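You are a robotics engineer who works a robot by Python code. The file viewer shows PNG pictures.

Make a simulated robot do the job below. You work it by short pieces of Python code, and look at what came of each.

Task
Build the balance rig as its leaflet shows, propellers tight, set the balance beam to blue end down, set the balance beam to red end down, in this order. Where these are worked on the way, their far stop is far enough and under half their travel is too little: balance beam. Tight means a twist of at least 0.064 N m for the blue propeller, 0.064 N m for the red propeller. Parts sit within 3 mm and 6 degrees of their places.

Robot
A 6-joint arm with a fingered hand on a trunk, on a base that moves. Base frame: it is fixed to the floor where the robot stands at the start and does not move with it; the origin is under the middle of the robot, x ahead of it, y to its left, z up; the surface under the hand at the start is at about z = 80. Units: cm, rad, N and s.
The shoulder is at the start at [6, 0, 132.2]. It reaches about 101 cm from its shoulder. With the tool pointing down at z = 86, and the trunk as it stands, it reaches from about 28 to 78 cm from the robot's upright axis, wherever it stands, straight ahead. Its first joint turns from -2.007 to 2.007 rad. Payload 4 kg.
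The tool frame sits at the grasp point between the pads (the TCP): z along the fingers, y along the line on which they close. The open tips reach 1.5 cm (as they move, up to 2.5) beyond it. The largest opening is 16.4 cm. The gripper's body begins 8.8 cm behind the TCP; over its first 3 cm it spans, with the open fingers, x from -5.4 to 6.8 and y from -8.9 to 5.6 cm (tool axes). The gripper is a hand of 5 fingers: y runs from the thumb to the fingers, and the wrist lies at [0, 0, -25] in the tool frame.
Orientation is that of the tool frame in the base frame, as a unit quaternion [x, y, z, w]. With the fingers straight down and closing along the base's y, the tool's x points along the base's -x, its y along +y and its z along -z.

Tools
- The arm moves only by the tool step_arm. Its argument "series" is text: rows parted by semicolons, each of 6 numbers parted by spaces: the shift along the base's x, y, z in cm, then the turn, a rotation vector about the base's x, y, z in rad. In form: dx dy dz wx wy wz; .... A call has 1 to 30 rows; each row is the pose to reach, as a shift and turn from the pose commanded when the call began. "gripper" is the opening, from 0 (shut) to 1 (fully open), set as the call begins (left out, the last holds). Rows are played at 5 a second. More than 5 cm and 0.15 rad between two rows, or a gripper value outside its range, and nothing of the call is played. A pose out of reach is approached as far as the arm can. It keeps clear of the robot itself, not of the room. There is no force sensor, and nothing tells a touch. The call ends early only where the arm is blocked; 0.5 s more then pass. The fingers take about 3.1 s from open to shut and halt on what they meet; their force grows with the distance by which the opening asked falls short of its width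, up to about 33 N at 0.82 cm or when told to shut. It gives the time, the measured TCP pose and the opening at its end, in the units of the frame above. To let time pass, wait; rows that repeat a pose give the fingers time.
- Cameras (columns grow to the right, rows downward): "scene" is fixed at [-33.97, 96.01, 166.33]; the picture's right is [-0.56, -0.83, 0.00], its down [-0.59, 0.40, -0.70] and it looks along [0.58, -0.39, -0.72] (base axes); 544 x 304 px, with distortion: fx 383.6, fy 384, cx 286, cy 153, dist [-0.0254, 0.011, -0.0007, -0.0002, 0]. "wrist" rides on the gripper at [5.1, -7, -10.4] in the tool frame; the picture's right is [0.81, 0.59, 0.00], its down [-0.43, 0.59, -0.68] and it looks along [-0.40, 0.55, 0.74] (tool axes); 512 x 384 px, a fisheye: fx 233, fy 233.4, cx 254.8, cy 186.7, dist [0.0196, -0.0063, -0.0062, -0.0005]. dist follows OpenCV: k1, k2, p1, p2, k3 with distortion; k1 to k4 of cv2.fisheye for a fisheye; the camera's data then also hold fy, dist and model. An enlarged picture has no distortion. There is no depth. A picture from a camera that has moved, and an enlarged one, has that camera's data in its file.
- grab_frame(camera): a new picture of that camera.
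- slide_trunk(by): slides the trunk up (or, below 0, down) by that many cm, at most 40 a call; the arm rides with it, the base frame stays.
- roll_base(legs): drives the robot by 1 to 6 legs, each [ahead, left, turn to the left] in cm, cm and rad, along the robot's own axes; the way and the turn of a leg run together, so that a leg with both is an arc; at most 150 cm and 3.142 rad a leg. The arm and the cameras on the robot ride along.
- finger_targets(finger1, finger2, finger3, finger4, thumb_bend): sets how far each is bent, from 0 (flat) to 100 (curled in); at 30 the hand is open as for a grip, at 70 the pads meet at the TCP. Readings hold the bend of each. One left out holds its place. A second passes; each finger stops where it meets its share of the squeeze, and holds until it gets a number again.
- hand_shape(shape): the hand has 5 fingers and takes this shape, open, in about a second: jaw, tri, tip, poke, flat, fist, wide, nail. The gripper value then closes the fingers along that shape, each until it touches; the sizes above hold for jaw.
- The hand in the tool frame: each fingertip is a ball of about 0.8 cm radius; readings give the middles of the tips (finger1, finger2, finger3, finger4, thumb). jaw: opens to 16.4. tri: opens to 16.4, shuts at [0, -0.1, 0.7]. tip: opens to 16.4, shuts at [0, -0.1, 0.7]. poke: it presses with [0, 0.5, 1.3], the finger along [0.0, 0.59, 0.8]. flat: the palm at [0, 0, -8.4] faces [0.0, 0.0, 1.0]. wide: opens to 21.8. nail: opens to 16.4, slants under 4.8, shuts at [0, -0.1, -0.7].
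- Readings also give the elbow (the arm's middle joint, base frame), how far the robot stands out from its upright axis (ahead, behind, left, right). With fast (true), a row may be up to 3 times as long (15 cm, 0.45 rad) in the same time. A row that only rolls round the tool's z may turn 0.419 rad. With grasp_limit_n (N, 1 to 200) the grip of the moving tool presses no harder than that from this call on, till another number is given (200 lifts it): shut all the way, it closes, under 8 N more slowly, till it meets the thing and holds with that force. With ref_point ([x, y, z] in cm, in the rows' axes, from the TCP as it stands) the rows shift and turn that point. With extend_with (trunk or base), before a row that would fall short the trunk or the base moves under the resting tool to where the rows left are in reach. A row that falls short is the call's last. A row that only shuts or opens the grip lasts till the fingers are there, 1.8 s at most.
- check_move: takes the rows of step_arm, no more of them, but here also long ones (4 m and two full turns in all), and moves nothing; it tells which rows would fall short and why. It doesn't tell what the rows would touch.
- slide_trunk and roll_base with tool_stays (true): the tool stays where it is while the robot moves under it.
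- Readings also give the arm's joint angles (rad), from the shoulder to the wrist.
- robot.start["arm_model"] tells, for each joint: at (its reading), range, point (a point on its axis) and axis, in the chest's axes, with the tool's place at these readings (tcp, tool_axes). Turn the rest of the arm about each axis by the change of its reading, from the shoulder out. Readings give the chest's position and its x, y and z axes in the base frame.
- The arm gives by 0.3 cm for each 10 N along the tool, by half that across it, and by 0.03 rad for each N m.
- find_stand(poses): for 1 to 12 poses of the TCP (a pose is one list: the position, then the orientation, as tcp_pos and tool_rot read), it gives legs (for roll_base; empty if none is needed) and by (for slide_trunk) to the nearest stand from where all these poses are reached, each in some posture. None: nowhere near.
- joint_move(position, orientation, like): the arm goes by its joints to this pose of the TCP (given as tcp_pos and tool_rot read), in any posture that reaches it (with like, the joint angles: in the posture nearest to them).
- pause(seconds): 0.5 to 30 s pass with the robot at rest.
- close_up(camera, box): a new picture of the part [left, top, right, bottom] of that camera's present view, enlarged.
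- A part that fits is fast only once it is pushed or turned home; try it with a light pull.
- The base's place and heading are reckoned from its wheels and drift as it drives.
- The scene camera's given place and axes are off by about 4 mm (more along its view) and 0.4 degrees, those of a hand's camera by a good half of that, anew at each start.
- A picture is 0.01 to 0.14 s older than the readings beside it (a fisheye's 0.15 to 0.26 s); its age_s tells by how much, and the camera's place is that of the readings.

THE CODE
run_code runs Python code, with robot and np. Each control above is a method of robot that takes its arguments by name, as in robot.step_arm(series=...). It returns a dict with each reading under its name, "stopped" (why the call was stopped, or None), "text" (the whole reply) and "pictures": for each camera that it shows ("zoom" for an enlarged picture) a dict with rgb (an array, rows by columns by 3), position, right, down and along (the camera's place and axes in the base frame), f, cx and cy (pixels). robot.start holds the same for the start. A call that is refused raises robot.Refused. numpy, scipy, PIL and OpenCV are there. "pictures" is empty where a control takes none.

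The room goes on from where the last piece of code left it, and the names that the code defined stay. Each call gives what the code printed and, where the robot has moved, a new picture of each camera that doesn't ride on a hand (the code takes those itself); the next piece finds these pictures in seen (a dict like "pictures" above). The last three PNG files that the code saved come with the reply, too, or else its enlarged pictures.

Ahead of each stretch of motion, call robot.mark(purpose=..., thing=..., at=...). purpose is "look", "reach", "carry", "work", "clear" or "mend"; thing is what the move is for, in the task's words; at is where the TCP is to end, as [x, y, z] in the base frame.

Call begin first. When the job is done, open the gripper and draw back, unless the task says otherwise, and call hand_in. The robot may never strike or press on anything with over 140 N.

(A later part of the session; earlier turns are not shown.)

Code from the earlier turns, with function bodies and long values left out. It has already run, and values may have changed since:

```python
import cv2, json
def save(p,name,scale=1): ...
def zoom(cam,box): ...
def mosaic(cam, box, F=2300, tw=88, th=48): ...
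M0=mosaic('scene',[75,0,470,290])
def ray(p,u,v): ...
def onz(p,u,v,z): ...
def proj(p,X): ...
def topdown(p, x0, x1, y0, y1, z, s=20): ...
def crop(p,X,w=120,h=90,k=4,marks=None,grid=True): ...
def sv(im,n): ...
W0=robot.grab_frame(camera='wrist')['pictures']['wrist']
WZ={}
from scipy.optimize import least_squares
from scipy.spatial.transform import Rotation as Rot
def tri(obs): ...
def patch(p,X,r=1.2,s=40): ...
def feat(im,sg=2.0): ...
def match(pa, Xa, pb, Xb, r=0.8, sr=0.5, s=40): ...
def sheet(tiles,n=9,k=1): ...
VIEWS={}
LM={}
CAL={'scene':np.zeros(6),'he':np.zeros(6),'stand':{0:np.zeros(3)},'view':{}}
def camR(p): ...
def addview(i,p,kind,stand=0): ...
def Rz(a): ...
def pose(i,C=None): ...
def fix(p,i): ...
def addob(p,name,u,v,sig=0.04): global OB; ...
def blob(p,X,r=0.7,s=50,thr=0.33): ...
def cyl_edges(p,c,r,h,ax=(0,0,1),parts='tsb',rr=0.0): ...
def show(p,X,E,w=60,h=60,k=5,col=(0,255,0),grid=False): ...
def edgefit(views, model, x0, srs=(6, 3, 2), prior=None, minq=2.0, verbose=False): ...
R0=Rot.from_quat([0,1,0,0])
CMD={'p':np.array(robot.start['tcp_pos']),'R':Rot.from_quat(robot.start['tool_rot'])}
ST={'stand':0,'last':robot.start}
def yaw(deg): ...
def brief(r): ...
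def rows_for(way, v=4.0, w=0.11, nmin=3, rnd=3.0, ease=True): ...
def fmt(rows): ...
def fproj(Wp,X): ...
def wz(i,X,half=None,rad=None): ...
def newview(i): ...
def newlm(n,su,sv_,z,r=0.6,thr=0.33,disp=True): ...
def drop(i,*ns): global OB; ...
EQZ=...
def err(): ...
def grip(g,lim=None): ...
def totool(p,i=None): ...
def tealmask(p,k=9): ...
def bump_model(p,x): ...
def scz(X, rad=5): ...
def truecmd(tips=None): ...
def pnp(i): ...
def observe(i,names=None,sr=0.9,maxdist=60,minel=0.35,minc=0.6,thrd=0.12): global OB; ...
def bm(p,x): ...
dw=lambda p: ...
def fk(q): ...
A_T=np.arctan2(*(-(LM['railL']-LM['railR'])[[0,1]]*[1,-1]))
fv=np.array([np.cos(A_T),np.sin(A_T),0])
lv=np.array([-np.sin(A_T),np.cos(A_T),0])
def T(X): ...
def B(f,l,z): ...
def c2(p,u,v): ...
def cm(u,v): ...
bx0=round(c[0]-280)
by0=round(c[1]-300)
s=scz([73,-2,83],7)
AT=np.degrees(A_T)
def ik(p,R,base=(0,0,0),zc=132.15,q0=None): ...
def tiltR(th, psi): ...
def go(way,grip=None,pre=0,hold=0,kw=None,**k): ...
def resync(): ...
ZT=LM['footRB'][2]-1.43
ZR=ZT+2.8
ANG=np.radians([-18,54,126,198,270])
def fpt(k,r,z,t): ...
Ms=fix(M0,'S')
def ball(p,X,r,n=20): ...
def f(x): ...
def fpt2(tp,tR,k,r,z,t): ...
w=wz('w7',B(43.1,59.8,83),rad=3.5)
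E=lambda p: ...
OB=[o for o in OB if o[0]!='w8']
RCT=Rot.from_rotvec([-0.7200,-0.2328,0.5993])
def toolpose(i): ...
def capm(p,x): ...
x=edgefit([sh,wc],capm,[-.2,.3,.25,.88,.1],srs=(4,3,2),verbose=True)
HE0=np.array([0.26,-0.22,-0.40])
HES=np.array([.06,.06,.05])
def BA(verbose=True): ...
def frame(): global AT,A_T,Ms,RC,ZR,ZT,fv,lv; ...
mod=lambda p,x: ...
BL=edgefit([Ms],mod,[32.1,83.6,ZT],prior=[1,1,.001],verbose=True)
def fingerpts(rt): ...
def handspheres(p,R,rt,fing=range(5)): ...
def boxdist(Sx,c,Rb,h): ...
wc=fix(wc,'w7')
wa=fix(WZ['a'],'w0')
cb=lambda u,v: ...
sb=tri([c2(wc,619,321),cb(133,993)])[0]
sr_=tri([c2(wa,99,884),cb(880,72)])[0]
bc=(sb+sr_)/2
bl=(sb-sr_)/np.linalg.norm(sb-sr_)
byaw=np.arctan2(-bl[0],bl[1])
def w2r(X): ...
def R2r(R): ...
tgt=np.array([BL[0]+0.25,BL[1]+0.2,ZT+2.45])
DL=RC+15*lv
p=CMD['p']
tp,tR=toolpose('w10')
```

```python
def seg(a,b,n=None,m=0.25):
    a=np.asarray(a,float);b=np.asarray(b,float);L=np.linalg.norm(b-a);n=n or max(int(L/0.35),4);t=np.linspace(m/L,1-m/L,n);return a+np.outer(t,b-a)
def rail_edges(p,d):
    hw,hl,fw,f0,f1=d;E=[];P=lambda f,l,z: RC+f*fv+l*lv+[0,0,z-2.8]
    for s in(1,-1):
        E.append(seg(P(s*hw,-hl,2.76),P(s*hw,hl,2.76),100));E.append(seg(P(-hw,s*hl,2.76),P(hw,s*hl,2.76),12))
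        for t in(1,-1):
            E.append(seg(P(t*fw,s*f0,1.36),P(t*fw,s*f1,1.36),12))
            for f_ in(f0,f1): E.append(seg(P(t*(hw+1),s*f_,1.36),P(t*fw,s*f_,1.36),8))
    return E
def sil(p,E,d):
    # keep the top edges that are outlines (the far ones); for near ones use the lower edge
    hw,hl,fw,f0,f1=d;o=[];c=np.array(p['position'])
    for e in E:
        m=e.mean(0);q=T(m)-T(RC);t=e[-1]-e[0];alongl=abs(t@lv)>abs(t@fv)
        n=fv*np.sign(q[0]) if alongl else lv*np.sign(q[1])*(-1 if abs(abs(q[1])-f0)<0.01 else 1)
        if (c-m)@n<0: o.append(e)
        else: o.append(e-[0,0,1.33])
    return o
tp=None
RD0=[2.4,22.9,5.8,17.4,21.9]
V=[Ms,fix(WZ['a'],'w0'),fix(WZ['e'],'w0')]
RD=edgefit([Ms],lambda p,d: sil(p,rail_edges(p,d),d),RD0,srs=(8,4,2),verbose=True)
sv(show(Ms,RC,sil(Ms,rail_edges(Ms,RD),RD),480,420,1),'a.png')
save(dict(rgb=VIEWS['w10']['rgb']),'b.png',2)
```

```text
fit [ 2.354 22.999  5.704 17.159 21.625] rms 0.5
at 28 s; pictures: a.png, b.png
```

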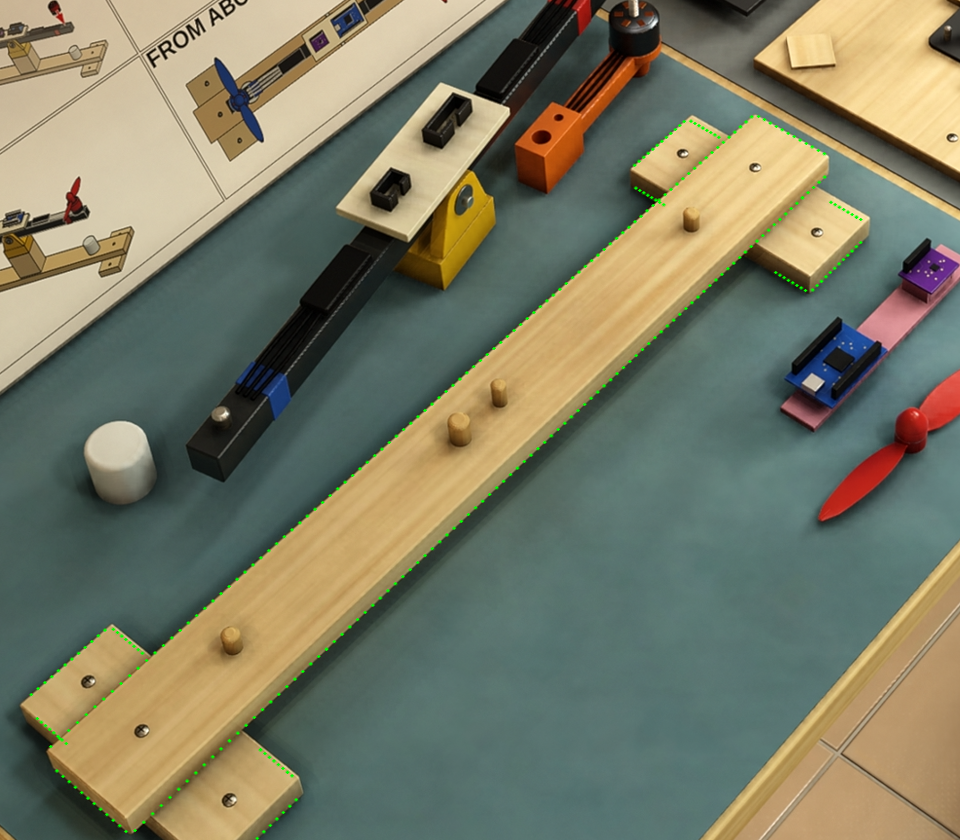

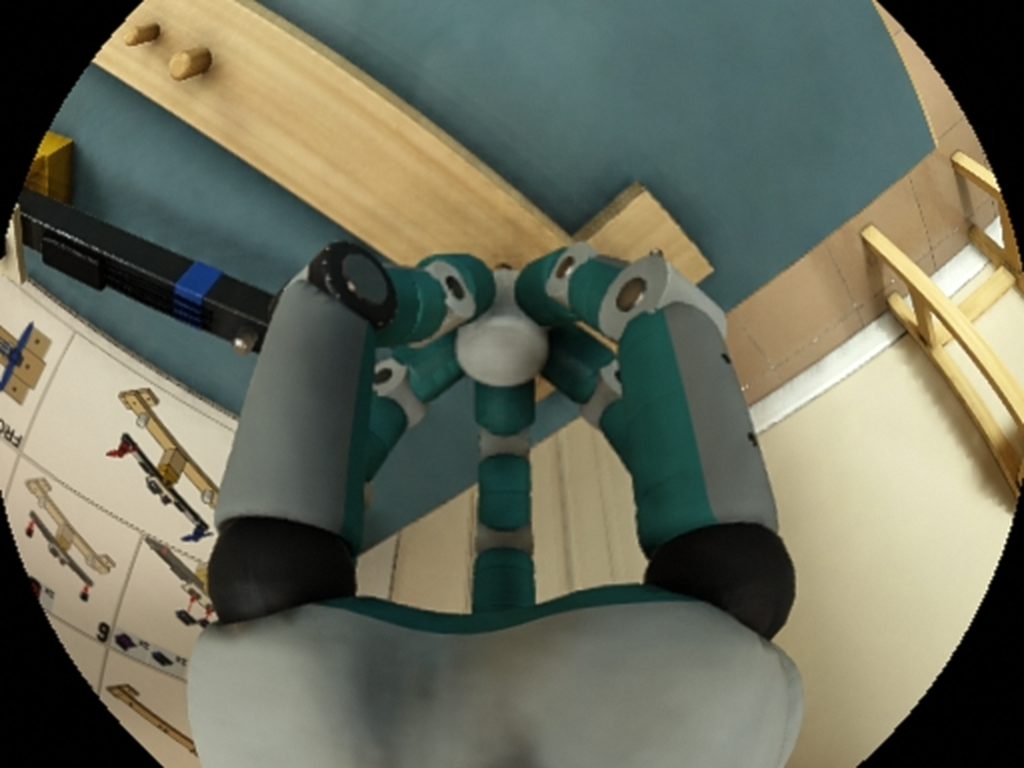

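```python
def handmask(p,extra=(),grow=0.25):
    i=p['vid'] if p['vid']!='S' else ST['wv'];tp,tR=toolpose(i);tips=VIEWS[i]['tips'];Sx=[]
    for k in range(5):
        rt=np.hypot(*tips[k,:2]);a=np.arctan2(tips[k,1],tips[k,0]);F=fingerpts(rt)
        if rt>7: F[:,1]+=np.linspace(tips[k,2]-0.7,0,len(F));F[:,2]+=0.5
        Sx.append(np.c_[tp+tR.apply(np.c_[F[:,0]*np.cos(a),F[:,0]*np.sin(a),F[:,1]]),F[:,2]+grow])
    if p['vid']=='S': Sx.append(np.c_[tp+tR.apply([[0,0,-12],[0,0,-17],[0,0,-22],[5.3,-7.3,-10.8]]),[5.8,4.5,5,2.3]])
    else: Sx.append(np.c_[tp+tR.apply([[3*np.cos(a),3*np.sin(a),-10.5] for a in np.arange(10)*.628]+[[0,0,-10.5]]),[2.6]*11])
    Sx=np.vstack(Sx+[np.atleast_2d(e) for e in extra])
    h,w=p['rgb'].shape[:2];u,v=np.meshgrid(np.arange(0,w,2),np.arange(0,h,2))
    d=np.stack([(u-p['cx'])/p['f'],(v-p['cy'])/p['f'],np.ones_like(u,float)],-1)@np.stack([p['right'],p['down'],p['along']]);d/=np.linalg.norm(d,axis=2,keepdims=True)
    m=np.ones(u.shape,bool)
    for c in Sx:
        v_=c[:3]-p['position'];t=d@v_;m&=~((t>0)&(v_@v_-t*t<c[3]**2))
    p['mask']=cv2.resize(m.astype(np.uint8),(w,h),interpolation=cv2.INTER_NEAREST)>0;return p
def refine(i,pics,static,srs=(6,3,2),extra=()):
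    # the view's pose from the edges of fixed things
    pics=[handmask(fix(p,i),extra) for p in pics];pos,R=pose(i);n0=CAL['view'].get(i,np.zeros(6)).copy();base={}
    for k,p in enumerate(pics):
        p['k']=k;E=[]
        for e in static(p):
            u=proj(p,e);ok=((e-p['position'])@p['along']>2)&(u[:,0]>0)&(u[:,0]<p['rgb'].shape[1])&(u[:,1]>0)&(u[:,1]<p['rgb'].shape[0])
            if ok.sum()>=3: E.append(e[ok])
        base[k]=E
    mod=lambda p,x:[Rot.from_rotvec(-x[3:]).apply(e-pos-x[:3])+pos for e in base[p['k']]]
    x=edgefit(pics,mod,np.zeros(6),srs=srs,prior=[.15,.15,.15,.003,.003,.003],verbose=True)
    CAL['view'][i]=n0+x;pics=[fix(p,i) for p in pics]
    return np.hstack([ov(p,base[p['k']]) for p in pics])
def ov(p,E,k=1,col=(0,255,0)):
    im=cv2.resize(p['rgb'],None,fx=k,fy=k,interpolation=cv2.INTER_CUBIC).copy()
    for e in E:
        for a in proj(p,e):
            ok='mask' not in p or (0<=a[0]<p['mask'].shape[1] and 0<=a[1]<p['mask'].shape[0] and p['mask'][int(a[1]),int(a[0])])
            a=a*k+(k-1)/2
            if abs(a).max()<5000: cv2.circle(im,(int(a[0]*16),int(a[1]*16)),16,col if ok else (255,0,0),-1,cv2.LINE_AA,4)
    return im
def railstatic(p,dow=('big','small','L')):
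    E=sil(p,rail_edges(p,RD),RD)
    for n,(l,r_) in {'big':(1.3,.5),'small':(-1.3,.35),'L':(15,.4)}.items():
        if n in dow: E+=cyl_edges(p,RC+l*lv,r_,0.9,parts='sb')
    return E
ST['wv']='w10'
pics=[fix(zoom('wrist',b),'w10') for b in ([55,5,125,55],[120,10,280,140],[270,70,380,170])]
sv(refine('w10',pics,lambda p:railstatic(p,('big','small'))),'b.png')
tp,tR=toolpose('w10');print(tp,DL,CAL['view']['w10'])
s=handmask(scz(DL+[0,0,2]),grow=-0.1);w=wz('w10',DL+[0,0,1.5],rad=4)
def bm(p,x):
    E=cyl_edges(p,x[:3],1.4,2.5,[x[3],x[4],1])
    if p['vid']=='S': return [E[0],E[2][9:],E[3][9:]]
    E[1]=E[1][10:14];E[2]=E[2][8:];E[3]=E[3][8:];return E
s.pop('mask')
x=edgefit([s,w],bm,[*(tp-[0,0,2.45]),0,0],prior=[1,1,1,.015,.015],verbose=True)
dw=lambda p: cyl_edges(p,DL,.4,1.0,parts='b')
sv(np.hstack([show(s,x[:3]+[0,0,1],bm(s,x)+dw(s),70,70,5),show(w,x[:3]+[0,0,1],bm(w,x)+dw(w),175,175,2)]),'a.png')
```

```text
fit [-0.023  0.037  0.118  0.005 -0.002  0.002] rms 0.49
[19.496 84.065 87.158] [19.55  83.846 82.78 ] [-0.023  0.037  0.118  0.005 -0.002  0.002]
fit [19.588 84.007 84.778  0.006 -0.02 ] rms 0.83
at 28 s; pictures: b.png, a.png
```

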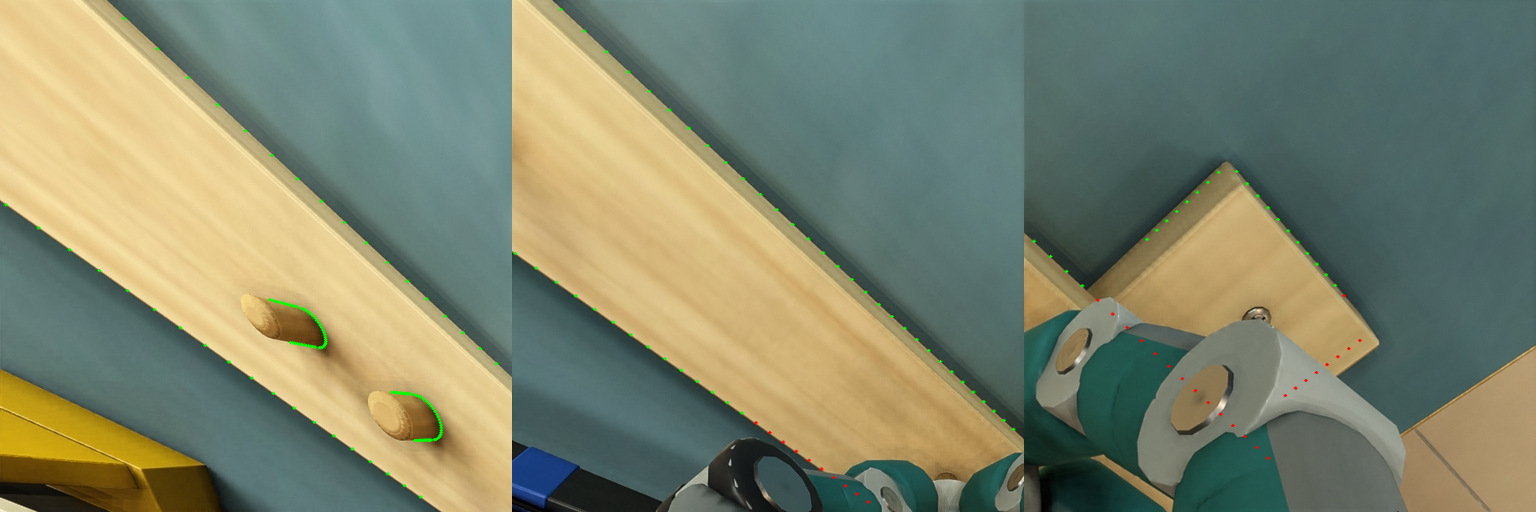

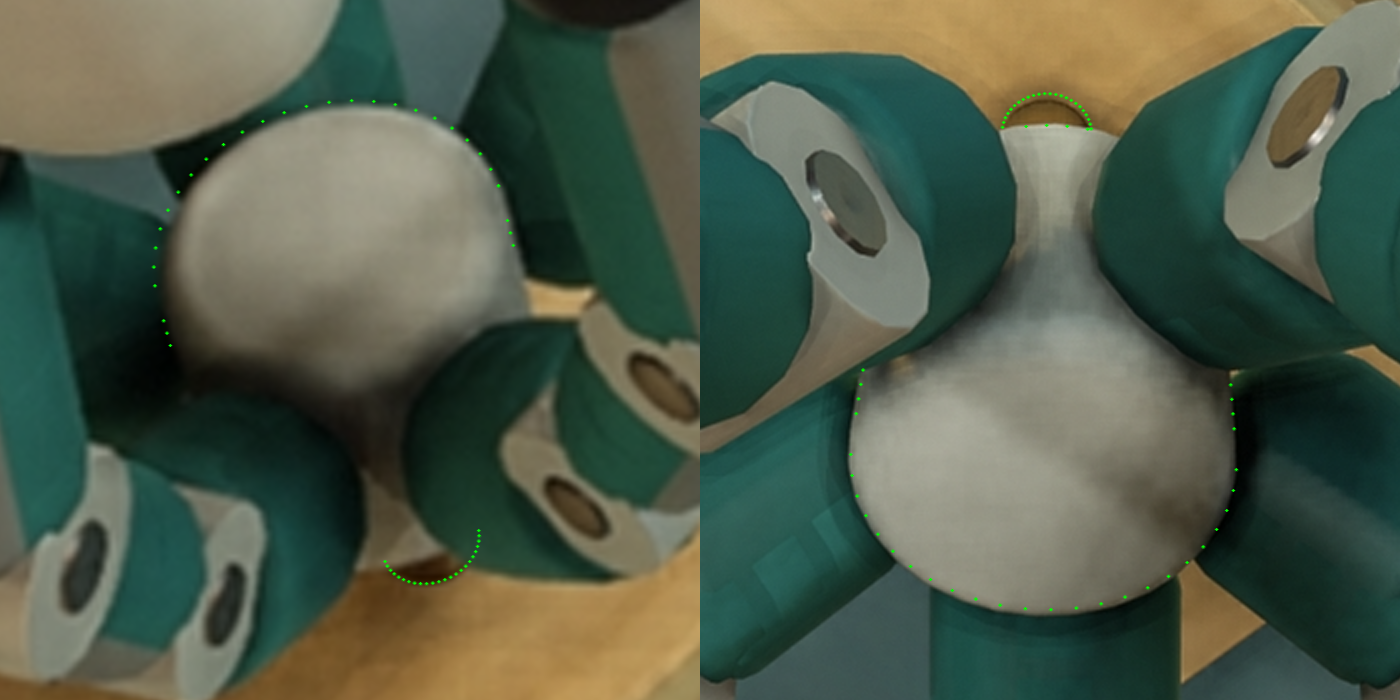

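```python
RD[3]=17.1;RD[4]=21.88
p=CMD['p']
r=go([(p+[-0.02,-0.1,-0.6],None),(p+[-0.02,-0.1,-2.55],None)],v=0.5,rnd=0,hold=1)
newview('w11');ST['wv']='w11'
pics=[fix(zoom('wrist',b),'w11') for b in ([50,10,120,70],[120,10,280,140],[270,60,390,170])]
sv(refine('w11',pics,lambda p:railstatic(p,('big','small'))),'b.png')
tp,tR=toolpose('w11');print(tp,DL)
s=scz(DL+[0,0,1]);w=wz('w11',DL+[0,0,1],rad=4)
x=edgefit([s,w],bm,[*DL,0,0],prior=[1,1,1,.015,.015],verbose=True)
sv(np.hstack([show(s,x[:3]+[0,0,1],bm(s,x),70,70,5),show(w,x[:3]+[0,0,1],bm(w,x),175,175,2)]),'a.png')
```

```text
t 29.3 tcp [19.53, 83.72, 85.1] err [-0.11   0.098  0.57 ] [ 7.906  2.347 -5.23 ] open 2.54 stopped None
  q [-1.407, 1.318, 0.0, 1.077, 0.007, 0.738, -0.251] bend [65.0, 66.0, 66.0, 65.0, 63.0] chest [3.02, 19.05, 132.23]
fit [ 0.076  0.103  0.118  0.005 -0.001 -0.003] rms 0.79
[19.536 83.954 85.152] [19.55  83.846 82.78 ]
fit [19.631 83.89  82.804  0.002 -0.011] rms 0.72
at 29 s; pictures: scene, b.png, a.png
```

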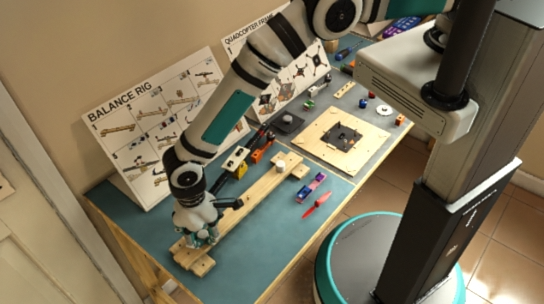

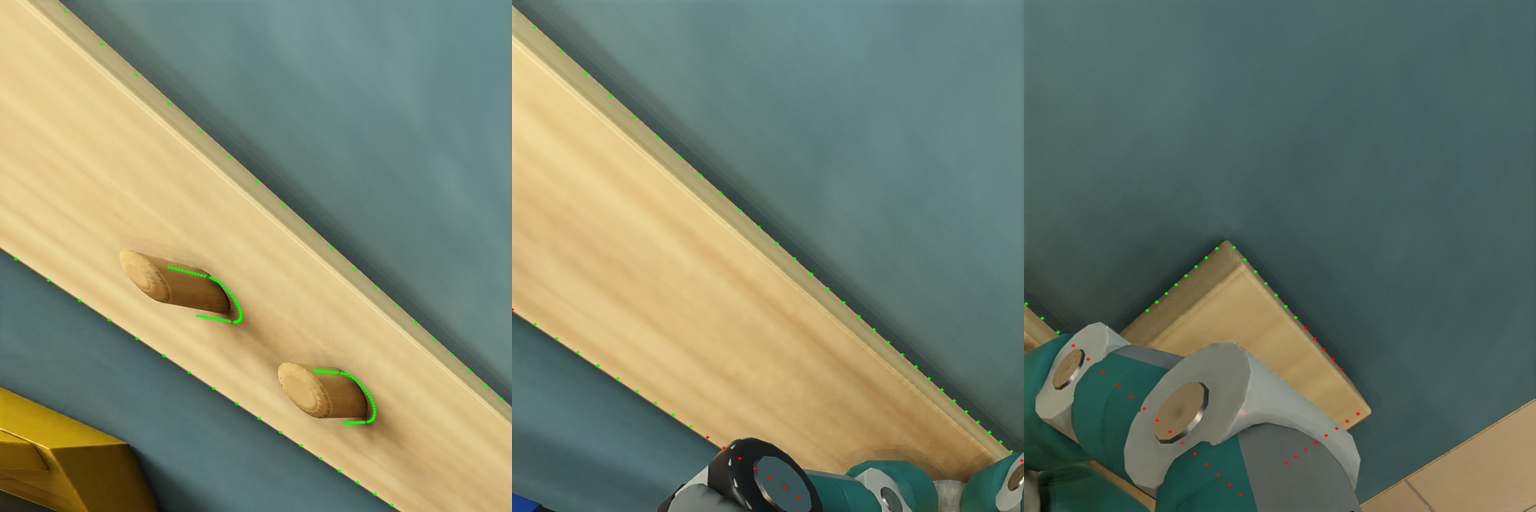

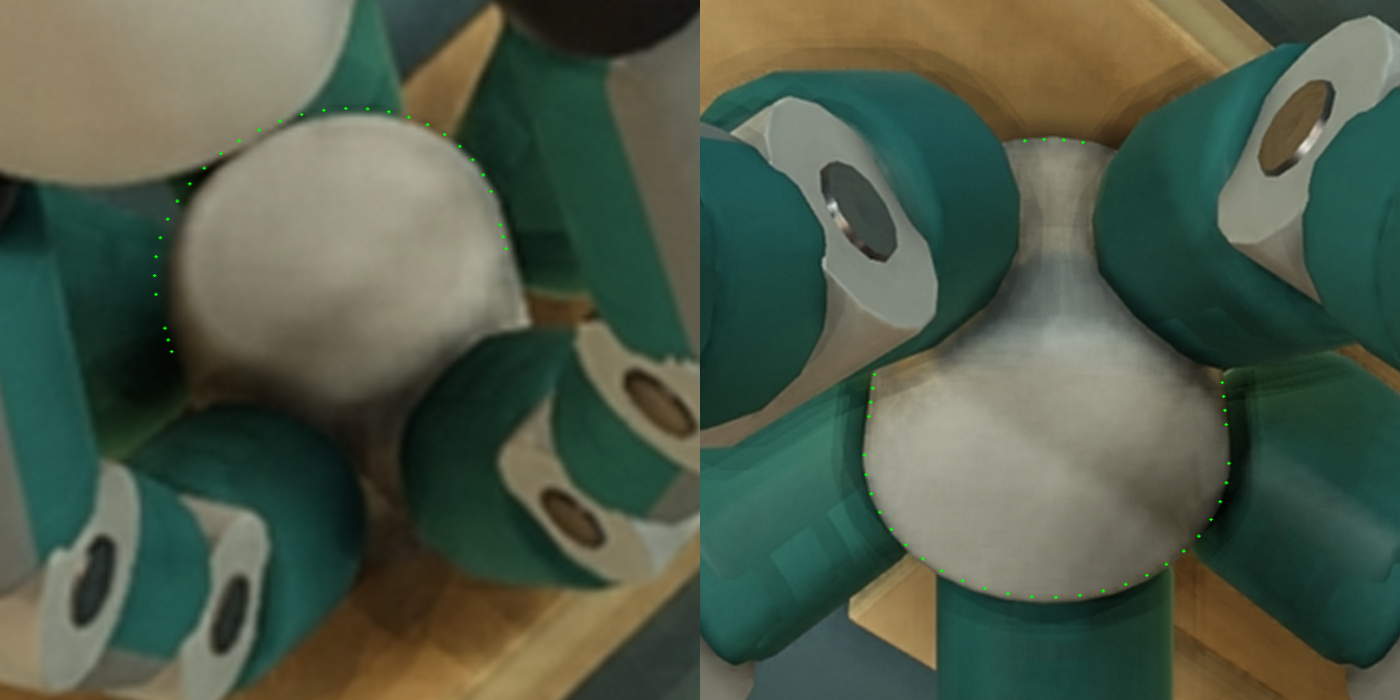

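```python
def box_edges(p,c,R,h,bev=0.0,m=0.25,n=12,only=None):
    # visible edges of a box with centre c, axes R (matrix), half sizes h
    c=np.asarray(c,float);h=np.asarray(h,float);o=R.T@(np.array(p['position'])-c);E=[]
    for a in range(3):
        b,d=(a+1)%3,(a+2)%3
        for sb in(1,-1):
            for sd in(1,-1):
                vb=o[b]*sb>h[b];vd=o[d]*sd>h[d]
                if not(vb or vd): continue
                if only=='sil' and vb and vd: continue
                P=np.zeros((n,3));P[:,a]=np.linspace(-h[a]+min(m,h[a]*.3),h[a]-min(m,h[a]*.3),n);P[:,b]=sb*(h[b]-bev);P[:,d]=sd*(h[d]-bev)
                E.append(c+P@R.T)
    return E
def frozen(model,views,x0):
    return model
def postE(p,x,dims,dow=True,only=None):
    # x: bottom centre (3), rotation vector (3)
    R=Rot.from_rotvec([x[3],x[4],0]).as_matrix()@Rz(x[5]);c=np.array(x[:3])+R[:,2]*dims[2]/2
    E=box_edges(p,c,R,np.array(dims)/2,only=only)
    if dow:
        for l,r_ in((1.3,.5),(-1.3,.35)): E+=cyl_edges(p,c+R[:,2]*dims[2]/2+R[:,1]*l,r_,0.95,R[:,2],parts='sb')
    return E
wd=fix(WZ['d'],'w0');print(LM['post1'],LM['post2'])
y0=A_T+np.radians(6.5);c0=(LM['post1']+LM['post2'])/2-Rz(y0)[:,1]*2.45
mod=lambda p,x: postE(p,[x[0],x[1],ZT,0,0,x[2]],x[3:6])
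x=edgefit([Ms,wd],mod,[c0[0],c0[1],y0,3.87,4.9,5.35],srs=(6,4,2),verbose=True);POST=x
print(T([x[0],x[1],ZT]),np.degrees(x[2])-AT)
c=[x[0],x[1],ZT+3]
sv(np.hstack([show(Ms,c,mod(Ms,x),80,80,4),show(wd,c,mod(wd,x),160,160,2)]),'a.png')
w3p=dict(VIEWS['w3']);pos,R=pose('w3')
def fray(i,u,v):
    x_,y_=(u-254.8)/233,(v-186.7)/233.4;td=np.hypot(x_,y_);th=td;k=W0['dist']
    for _ in range(10): th=td/(1+k[0]*th**2+k[1]*th**4+k[2]*th**6+k[3]*th**8)
    pos,R=pose(i);p=dict(position=pos,right=R[:,0],down=R[:,1],along=R[:,2],f=1,cx=0,cy=0)
    return (p,np.tan(th)*x_/td,np.tan(th)*y_/td)
X,res=tri([c2(wd,388,862),fray('w3',194/2,545/2)]);print('white arm shaft top',T(X),res);WM=X
print('screwdriver',T(onz(*c2(wd,345,672),ZT+2.6)),T(onz(*c2(wd,140,500),ZT+1.3)))
```

```text
[71.916 -0.63  85.361] [75.482  0.9   85.361]
fit [74.614 -2.03   0.42   3.98   5.01   5.506] rms 0.65
[ 70.875 -23.414  79.98 ] 7.357973738695712
white arm shaft top [ 70.889 -16.691  85.578] [0.375 0.375]
screwdriver [ 64.488 -19.072  82.58 ] [ 63.342 -25.681  81.28 ]
at 29 s; pictures: a.png
```

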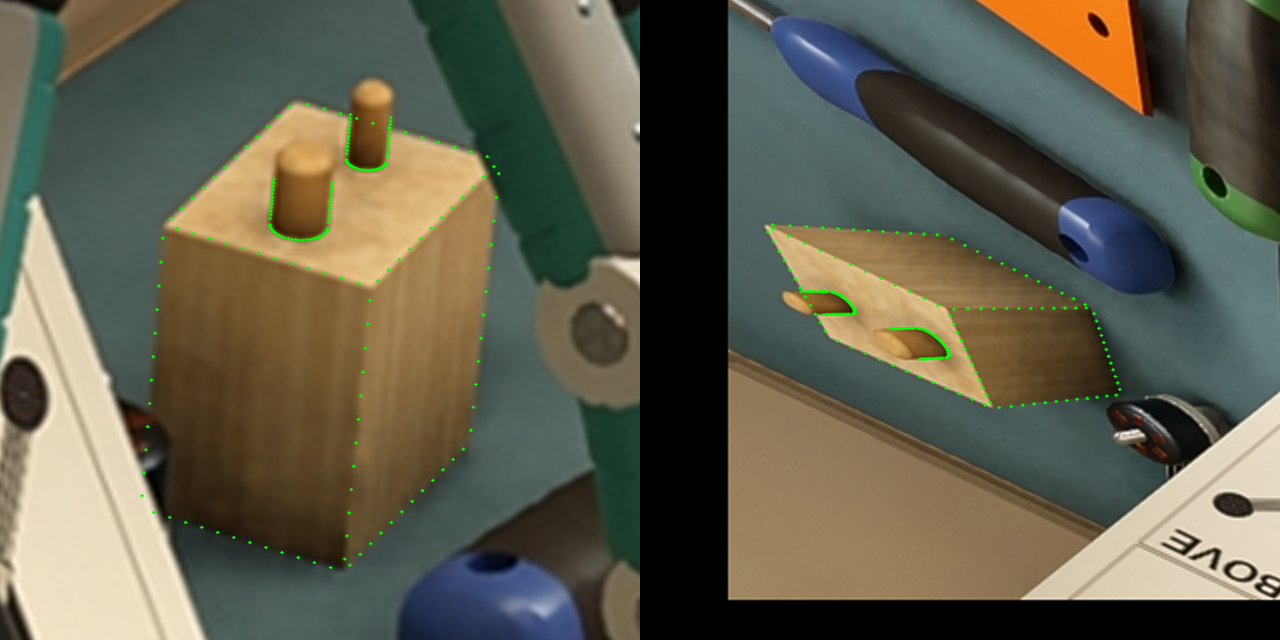

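```python
robot.mark(purpose='clear',thing='second white bumper',at=[20,82,94])
p=CMD['p']
r=go([(p+[0,0,5.5],None),(p+[1.5,-3,9.5],None)],grip=0.43,pre=1,v=3,rnd=2)
PC=np.array([POST[0],POST[1],ZT]);psP=np.degrees(POST[2])-18
robot.mark(purpose='reach',thing='wooden post',at=[74.6,-2.0,84.9])
r=go([(w2r(B(54,-8,96)),yaw(psP)),(w2r(PC+[-1,0,13]),None),(w2r(PC+[0,0,9.7]),None)],v=4.8,rnd=5)
newview('w12');sv(observe('w12'),'c.png');tp,tR=toolpose('w12');print(tp,PC,(tR*yaw(psP).inv()).as_rotvec())
save(dict(rgb=VIEWS['w12']['rgb']),'b.png',2)
ims=[]
for c in (RC+15*lv,RC-15*lv):
    s=scz(c+[0,0,1]);mod=lambda p,x: cyl_edges(p,x,1.39,2.5)
    x=edgefit([s],mod,c,prior=[.01,.01,1],verbose=True);ims.append(show(s,c+[0,0,1],mod(s,x),60,60,5))
sv(np.hstack(ims),'a.png')
```

```text
t 32.4 tcp [21.22, 80.54, 94.02] err [ 0.08  -0.082 -0.01 ] [3.909 2.173 2.763] open 7.02 stopped None
  q [-1.374, 1.042, 0.0, 1.365, 0.007, 0.728, -0.293] bend [53.0, 53.0, 53.0, 53.0, 53.0] chest [3.1, 19.28, 132.24]
t 39.1 tcp [74.86, -2.01, 89.65] err [ 0.055  0.094 -0.03 ] [3.992 0.212 3.874] open 7.03 stopped None
  q [0.307, 1.311, 0.0, 0.949, 0.005, 0.883, -1.99] bend [53.0, 53.0, 53.0, 53.0, 53.0] chest [3.34, 18.87, 132.13]
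pnp w12 [ 0.171 -0.022 -0.047] [ 3.656 -5.24   1.474] {'op1': 0.01, 'op2': 0.0, 'wa': 0.02}
[74.873 -1.846 89.582] [74.614 -2.03  79.98 ] [ 0.007 -0.006  0.004]
fit [19.551 83.846 82.794] rms 0.58
fit [28.168 55.095 82.796] rms 0.66
at 39 s; pictures: scene, c.png, b.png, a.png
```

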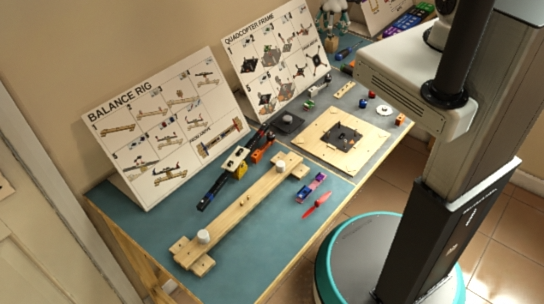

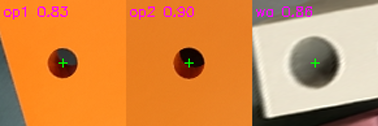

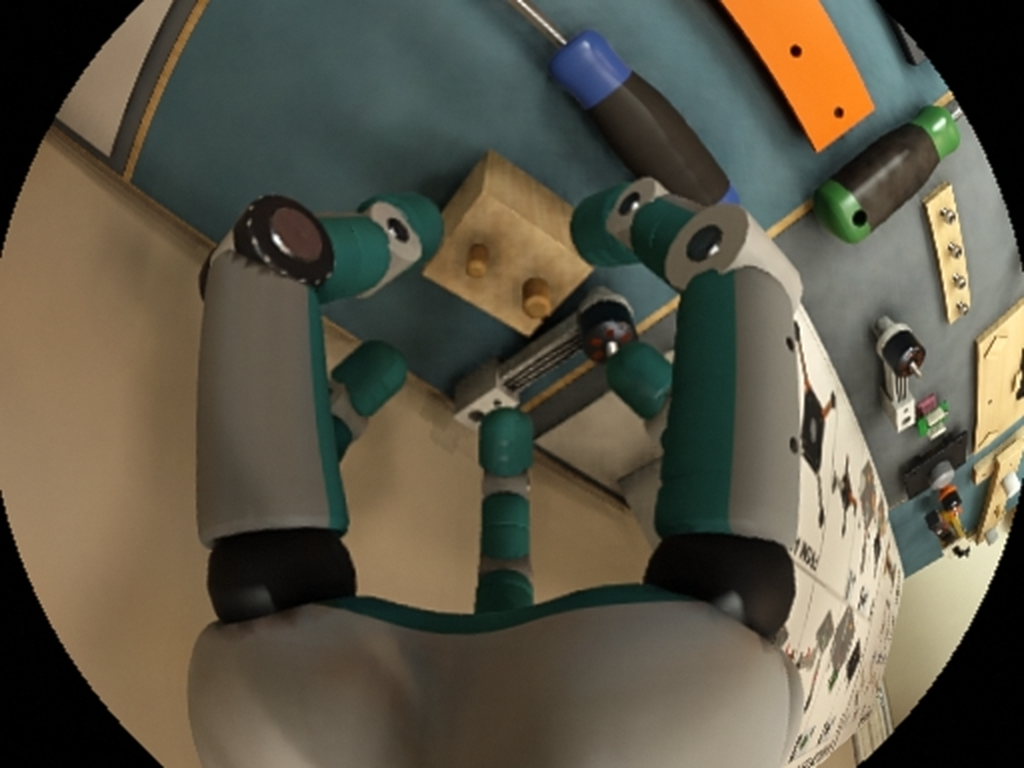

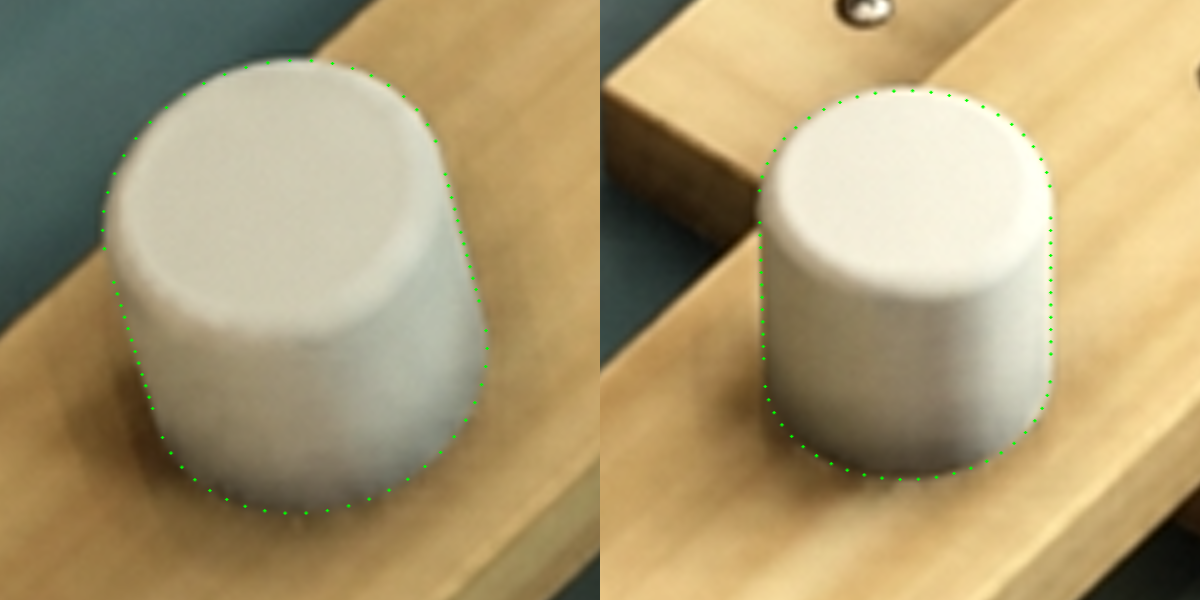

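```python
PD=[4.0,5.0,5.5];ST['wv']='w12'
w=handmask(wz('w12',PC+[0,0,3.5],rad=5),grow=0.1)
mod=lambda p,x: postE(p,[x[0],x[1],x[2],0,0,x[3]],PD)
x=edgefit([w,Ms],mod,[*PC,POST[2]],srs=(6,4,2),prior=[1,1,.03,1],verbose=True)
x1=edgefit([w],mod,x,srs=(4,2),prior=[1,1,.1,1],verbose=True)
sv(ov(w,mod(w,x1),2),'a.png');print(np.degrees(x1[3])-18,psP,tp)
```

```text
fit [74.742 -2.128 79.896  0.423] rms 0.6
fit [74.732 -2.152 79.965  0.421] rms 0.47
6.110478887047897 6.080502638478428 [74.873 -1.846 89.582]
at 39 s; pictures: a.png
```

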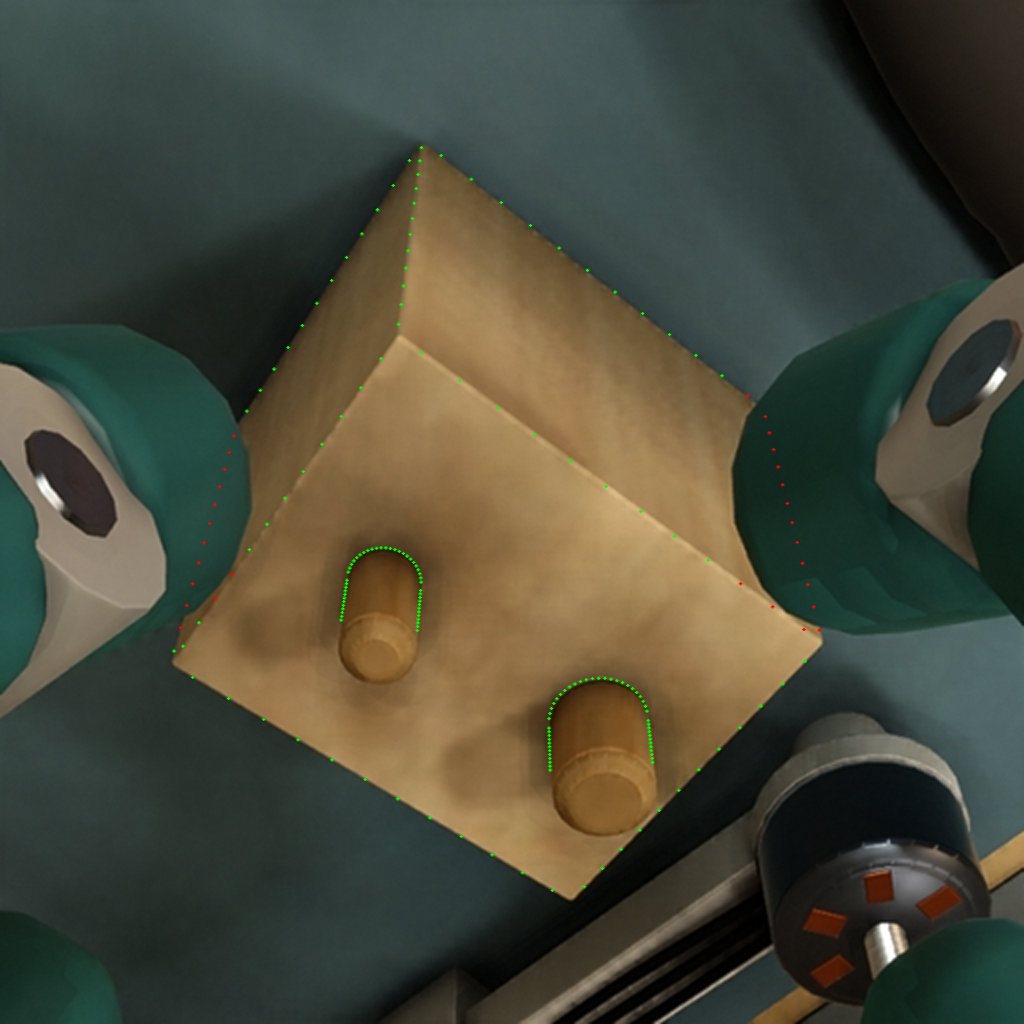

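```python
p=CMD['p']
r=go([(p+[-0.14,-0.3,-1.5],None),(p+[-0.14,-0.3,-4.65],None)],v=1.5,rnd=1)
r=grip(0,25)
newview('w13');ST['wv']='w13';tp,tR=toolpose('w13')
w=handmask(wz('w13',PC+[0,0,3.8],rad=5),grow=0.1)
mod=lambda p,x: postE(p,x,PD)
x=edgefit([w],mod,[tp[0],tp[1],ZT,0,0,POST[2]],srs=(8,6,4,2),verbose=True)
sv(ov(w,mod(w,x),2),'a.png')
def Rx6(x): return Rot.from_rotvec([x[3],x[4],0])*Rot.from_rotvec([0,0,x[5]])
INP=tR.inv().apply(x[:3]-tp);INR=tR.inv()*Rx6(x);print(INP,(R0*INR).as_rotvec())
```

```text
t 40.2 tcp [74.49, -2.21, 84.97] err [-0.175  0.194 -0.06 ] [5.882 2.314 3.874] open 7.03 stopped None
  q [0.314, 1.422, 0.0, 0.859, 0.005, 0.862, -1.998] bend [53.0, 53.0, 53.0, 53.0, 53.0] chest [3.36, 18.86, 132.13]
t 41.5 tcp [74.46, -2.2, 84.99] err [-0.205  0.204 -0.04 ] [3.886 2.208 3.874] open 4.72 stopped None
  q [0.314, 1.421, 0.0, 0.86, 0.005, 0.86, -1.998] bend [61.0, 57.0, 58.0, 58.0, 58.0] chest [3.34, 18.87, 132.13]
  tips [[2.47, -0.87, 0.75], [2.02, 2.85, 0.64], [-1.98, 2.62, 0.74], [-3.05, -1.01, 0.65], [-0.06, -3.37, 0.74]]
fit [74.32  -2.183 80.076  0.     0.002  0.422] rms 0.32
[ 0.078 -0.024  4.882] [-0.002  0.001  0.315]
at 41 s; pictures: scene, a.png
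```

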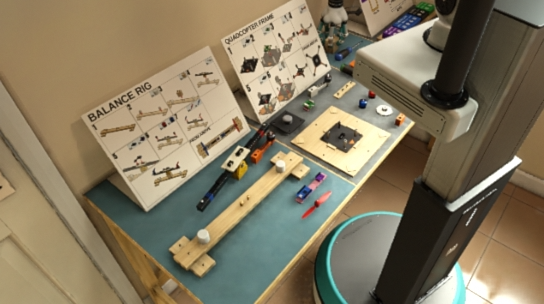

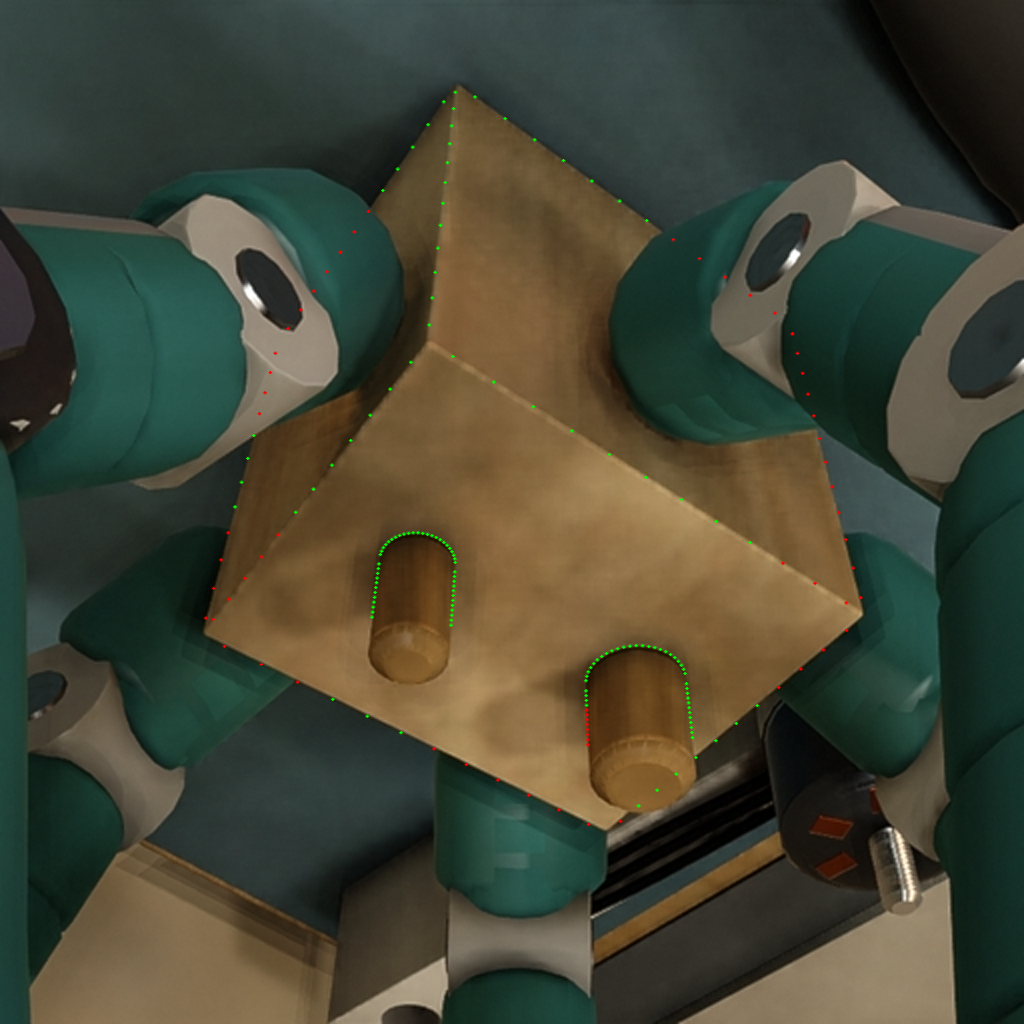

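```python
def place_pose(Xp,Rp):  # tool pose that puts the held part at (Xp,Rp), world
    R=Rp*INR.inv();return np.asarray(Xp)-R.apply(INP),R
RAILR=Rot.from_rotvec([0,0,A_T])
tp_,tR_=place_pose(RC+[0,0,2.1],RAILR)
robot.mark(purpose='carry',thing='wooden post',at=(tp_-[0,0,2.1]).round(1).tolist())
p=CMD['p']
r=go([(p+[0,0,11.5],None),(w2r(B(54,-6,97)),None),(w2r(tp_+[0,0,6.5]),R2r(tR_)),(w2r(tp_),None)],v=4.7,rnd=4)
newview('w14');ST['wv']='w14';sv(observe('w14'),'c.png');tp,tR=toolpose('w14');print(tp,tp_)
save(dict(rgb=VIEWS['w14']['rgb']),'b.png',2)
s=scz(RC+[0,0,4],6);save(s,'a.png',2)
```

```text
t 48.5 tcp [24.02, 69.44, 89.62] err [-0.043  0.07  -0.142] [3.638 5.099 4.132] open 4.53 stopped None
  q [-1.279, 0.953, 0.0, 1.731, 0.012, 0.449, -0.283] bend [61.0, 59.0, 63.0, 63.0, 58.0] chest [3.1, 19.22, 132.13]
pnp w14 [ 0.076  0.199 -0.101] [ 3.272 -1.494  2.064] {'footRB': 0.0, 'oh1': 0.01, 'oh2': 0.02, 'footLF': 0.01, 'railR': 0.0}
[23.962 69.749 89.581] [23.939 69.491 89.762]
at 48 s; pictures: scene, c.png, b.png, a.png
```

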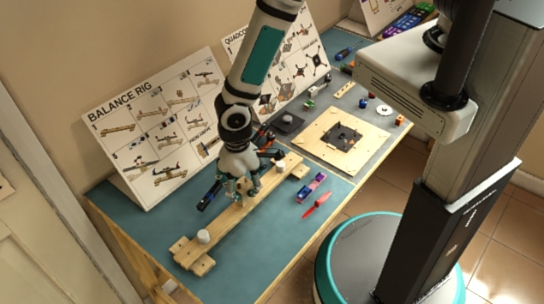

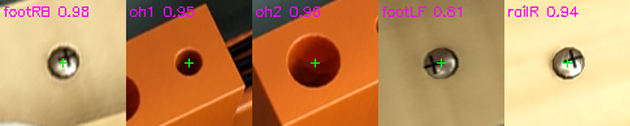

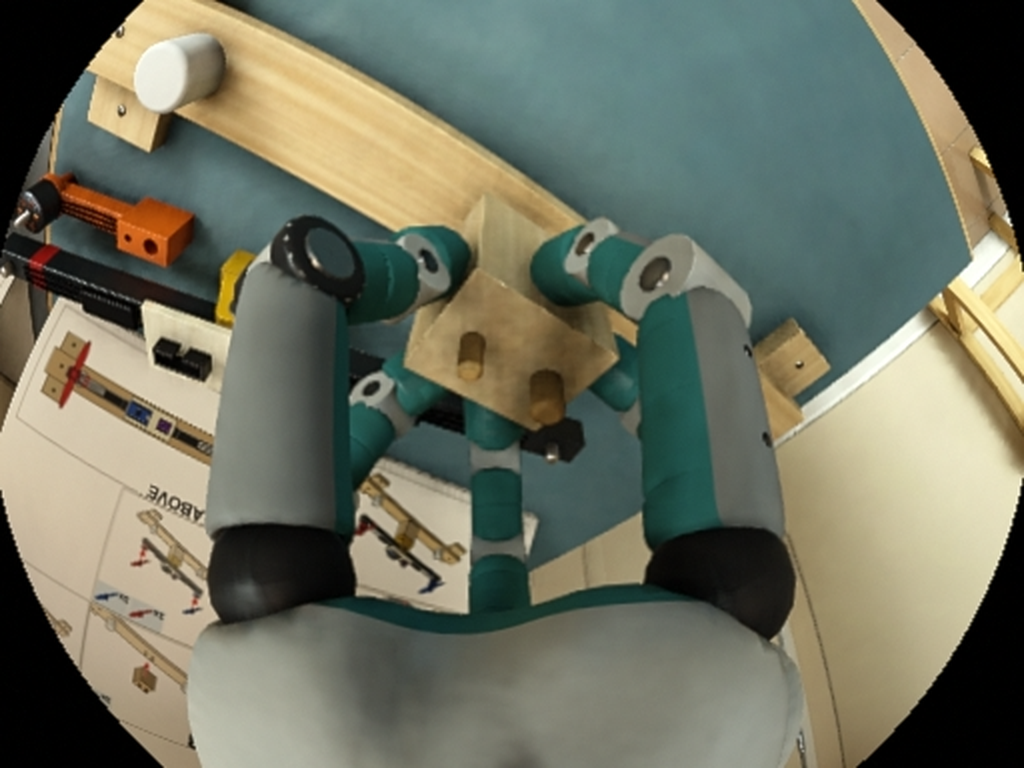

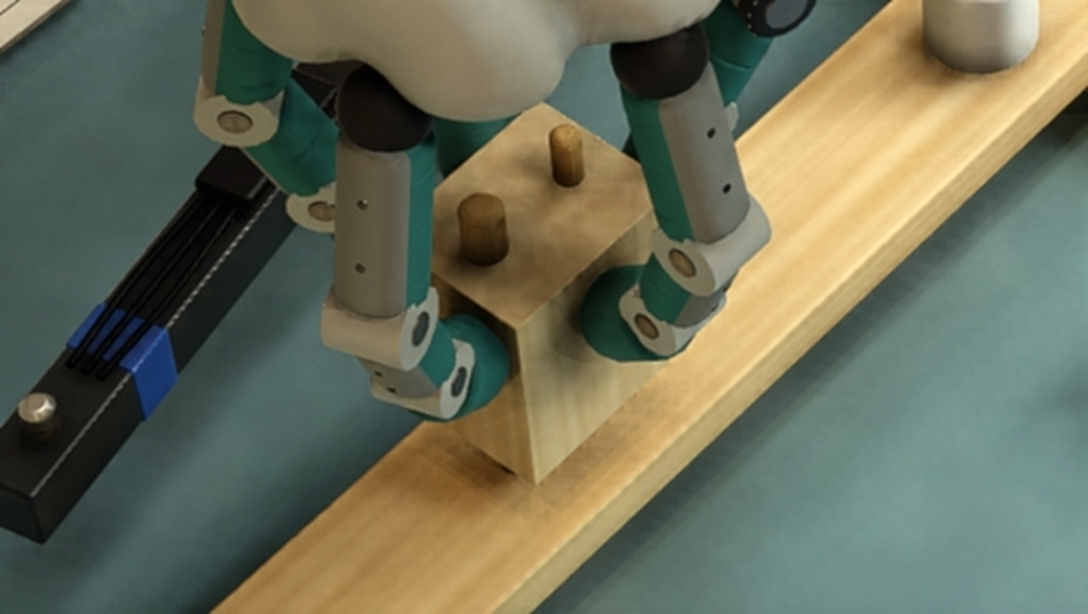

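```python
print(r['fingertips']);BA()
s=handmask(fix(s,'S'),grow=0.1);w=handmask(wz('w14',RC+[0,0,5.5],rad=5),grow=0.1)
mod=lambda p,x: postE(p,x,PD)
x=edgefit([w,s],mod,[*(RC+[0,0.2,2]),0,0,A_T],srs=(8,6,4,2),verbose=True)
x1=edgefit([w],mod,x,srs=(4,2),verbose=True)
print(T(x[:3]-RC),x[3:5],x[5]-A_T)
sv(np.hstack([ov(w,mod(w,x),2)[:614],ov(s,mod(s,x),2)]),'a.png')
```

```text
[[2.48, -0.9, 0.58], [1.8, 2.45, 0.62], [-1.72, 1.65, 0.38], [-2.43, -0.41, 0.48], [0.04, -3.06, 0.6]]
scene [ 0.133 -0.028 -0.114] [-0.393  3.786  2.765] he [ 0.262 -0.218 -0.399] [-0.533 -1.016 -5.991] stands {0: array([0., 0., 0.]), 1: array([-0.032,  0.19 ,  0.   ])}
 view w9 [ 0.021  0.018 -0.016] [ 0.023 -0.239 -0.201]
 view w12 [ 0.039 -0.043 -0.011] [ 0.284 -0.408  0.615]
 view w14 [ 0.014  0.124 -0.057] [1.55  0.09  0.616]
rms 0.008892358425502357 worst [('w3', 'op4', 0.03), ('w3', 'wa', 0.02), ('w1', 'gB', 0.02), ('w3', 'gB', 0.02)]
fit [23.764 69.637 84.941  0.01  -0.005  0.302] rms 0.49
fit [23.808 69.693 84.836  0.008 -0.002  0.297] rms 0.4
[-0.033  0.231  2.115] [ 0.01  -0.005] 0.009862046653262346
at 48 s; pictures: none, as the robot has not moved
```

```python
def corr(Xn,Rn,Xt,Rt,tp):
    # commanded pose that takes the held part from (Xn,Rn) to (Xt,Rt); tp is the true TCP now
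    dR=Rt*Rn.inv();d=np.asarray(Xt)+dR.apply(tp-np.asarray(Xn))-tp
    return CMD['p']+Rz(-CAL['stand'][ST['stand']][2])@d,dR*CMD['R']
tp,tR=toolpose('w14');xa=(x+x1)/2
p1,R1=corr(xa[:3],Rx6(xa),RC+[0,0,1.5],RAILR,tp);print(p1-CMD['p'])
r=go([(p1,R1),(p1-[0,0,2.15],None)],v=0.5,w=0.02,rnd=0,hold=1)
newview('w15');ST['wv']='w15';im=observe('w15');tp,tR=toolpose('w15');print(tp,r['fingertips'])
s=handmask(scz(RC+[0,0,3],6),grow=0.1);w=handmask(wz('w15',RC+[0,0,3.5],rad=5),grow=0.1)
x=edgefit([w,s],mod,[*(RC+[0,0,.1]),0,0,A_T],srs=(8,6,4,2),verbose=True)
print(T(x[:3]-RC),x[3:5],x[5]-A_T)
sv(np.hstack([ov(w,mod(w,x),2)[:614],ov(s,mod(s,x),2)]),'a.png')
```

```text
[ 0.095 -0.199 -0.564]
t 50.8 tcp [24.11, 69.21, 87.59] err [-0.049  0.039  0.542] [4.632 3.201 1.686] open 4.53 stopped None
  q [-1.276, 1.009, 0.0, 1.696, 0.014, 0.438, -0.279] bend [61.0, 59.0, 63.0, 63.0, 58.0] chest [3.09, 19.06, 132.18]
pnp w15 [ 0.051  0.032 -0.1  ] [ 0.001 -0.701 -0.586] {'footRB': 0.01, 'oh1': 0.0, 'oh2': 0.0, 'footLF': 0.0, 'railR': 0.0}
[24.072 69.527 87.534] [[2.48, -0.9, 0.58], [1.8, 2.45, 0.62], [-1.72, 1.65, 0.38], [-2.43, -0.41, 0.48], [0.04, -3.06, 0.6]]
fit [23.867 69.435 82.872  0.001 -0.001  0.292] rms 0.4
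[0.008 0.007 0.045] [ 0.001 -0.001] 0.00034773242362351464
at 51 s; pictures: scene
```

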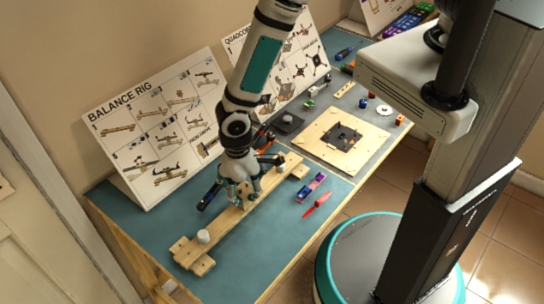

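```python
robot.mark(purpose='work',thing='wooden post',at=[24.1,69.3,87.7])
r=go([(CMD['p']+[0,0,0.9],None)],v=0.5,rnd=0)
newview('w16');ST['wv']='w16';im=observe('w16');tp,tR=toolpose('w16');print(tp)
s=handmask(scz(RC+[0,0,3],6),grow=0.1);w=handmask(wz('w16',RC+[0,0,3.5],rad=5),grow=0.1)
x=edgefit([w,s],mod,[*(RC+[0,0,.1]),0,0,A_T],srs=(8,6,4,2),verbose=True)
print(T(x[:3]-RC),x[3:5],x[5]-A_T)
sv(ov(s,mod(s,x),2),'a.png')
wb2=wz('w16',B(53.65,51.6,84),rad=6);save(wb2,'b.png',2)
sv(crop(Ms,B(53.65,51.6,84),130,130,4),'c.png')
```

```text
t 51.9 tcp [24.22, 69.19, 87.75] err [ 0.061  0.019 -0.198] [4.632 3.201 1.686] open 4.53 stopped None
  q [-1.276, 1.0, 0.0, 1.709, 0.014, 0.433, -0.279] bend [61.0, 59.0, 63.0, 62.0, 58.0] chest [3.15, 19.32, 132.29]
pnp w16 [ 0.004  0.003 -0.017] [-0.874  0.288  0.439] {'footRB': 0.0, 'oh1': 0.01, 'oh2': 0.0, 'footLF': 0.0, 'railR': 0.0}
[24.068 69.504 87.6  ]
fit [23.874 69.43  82.866  0.001 -0.001  0.291] rms 0.41
[0.013 0.001 0.04 ] [ 0.001 -0.001] -0.0004989694681542534
at 52 s; pictures: scene, a.png, b.png, c.png
```

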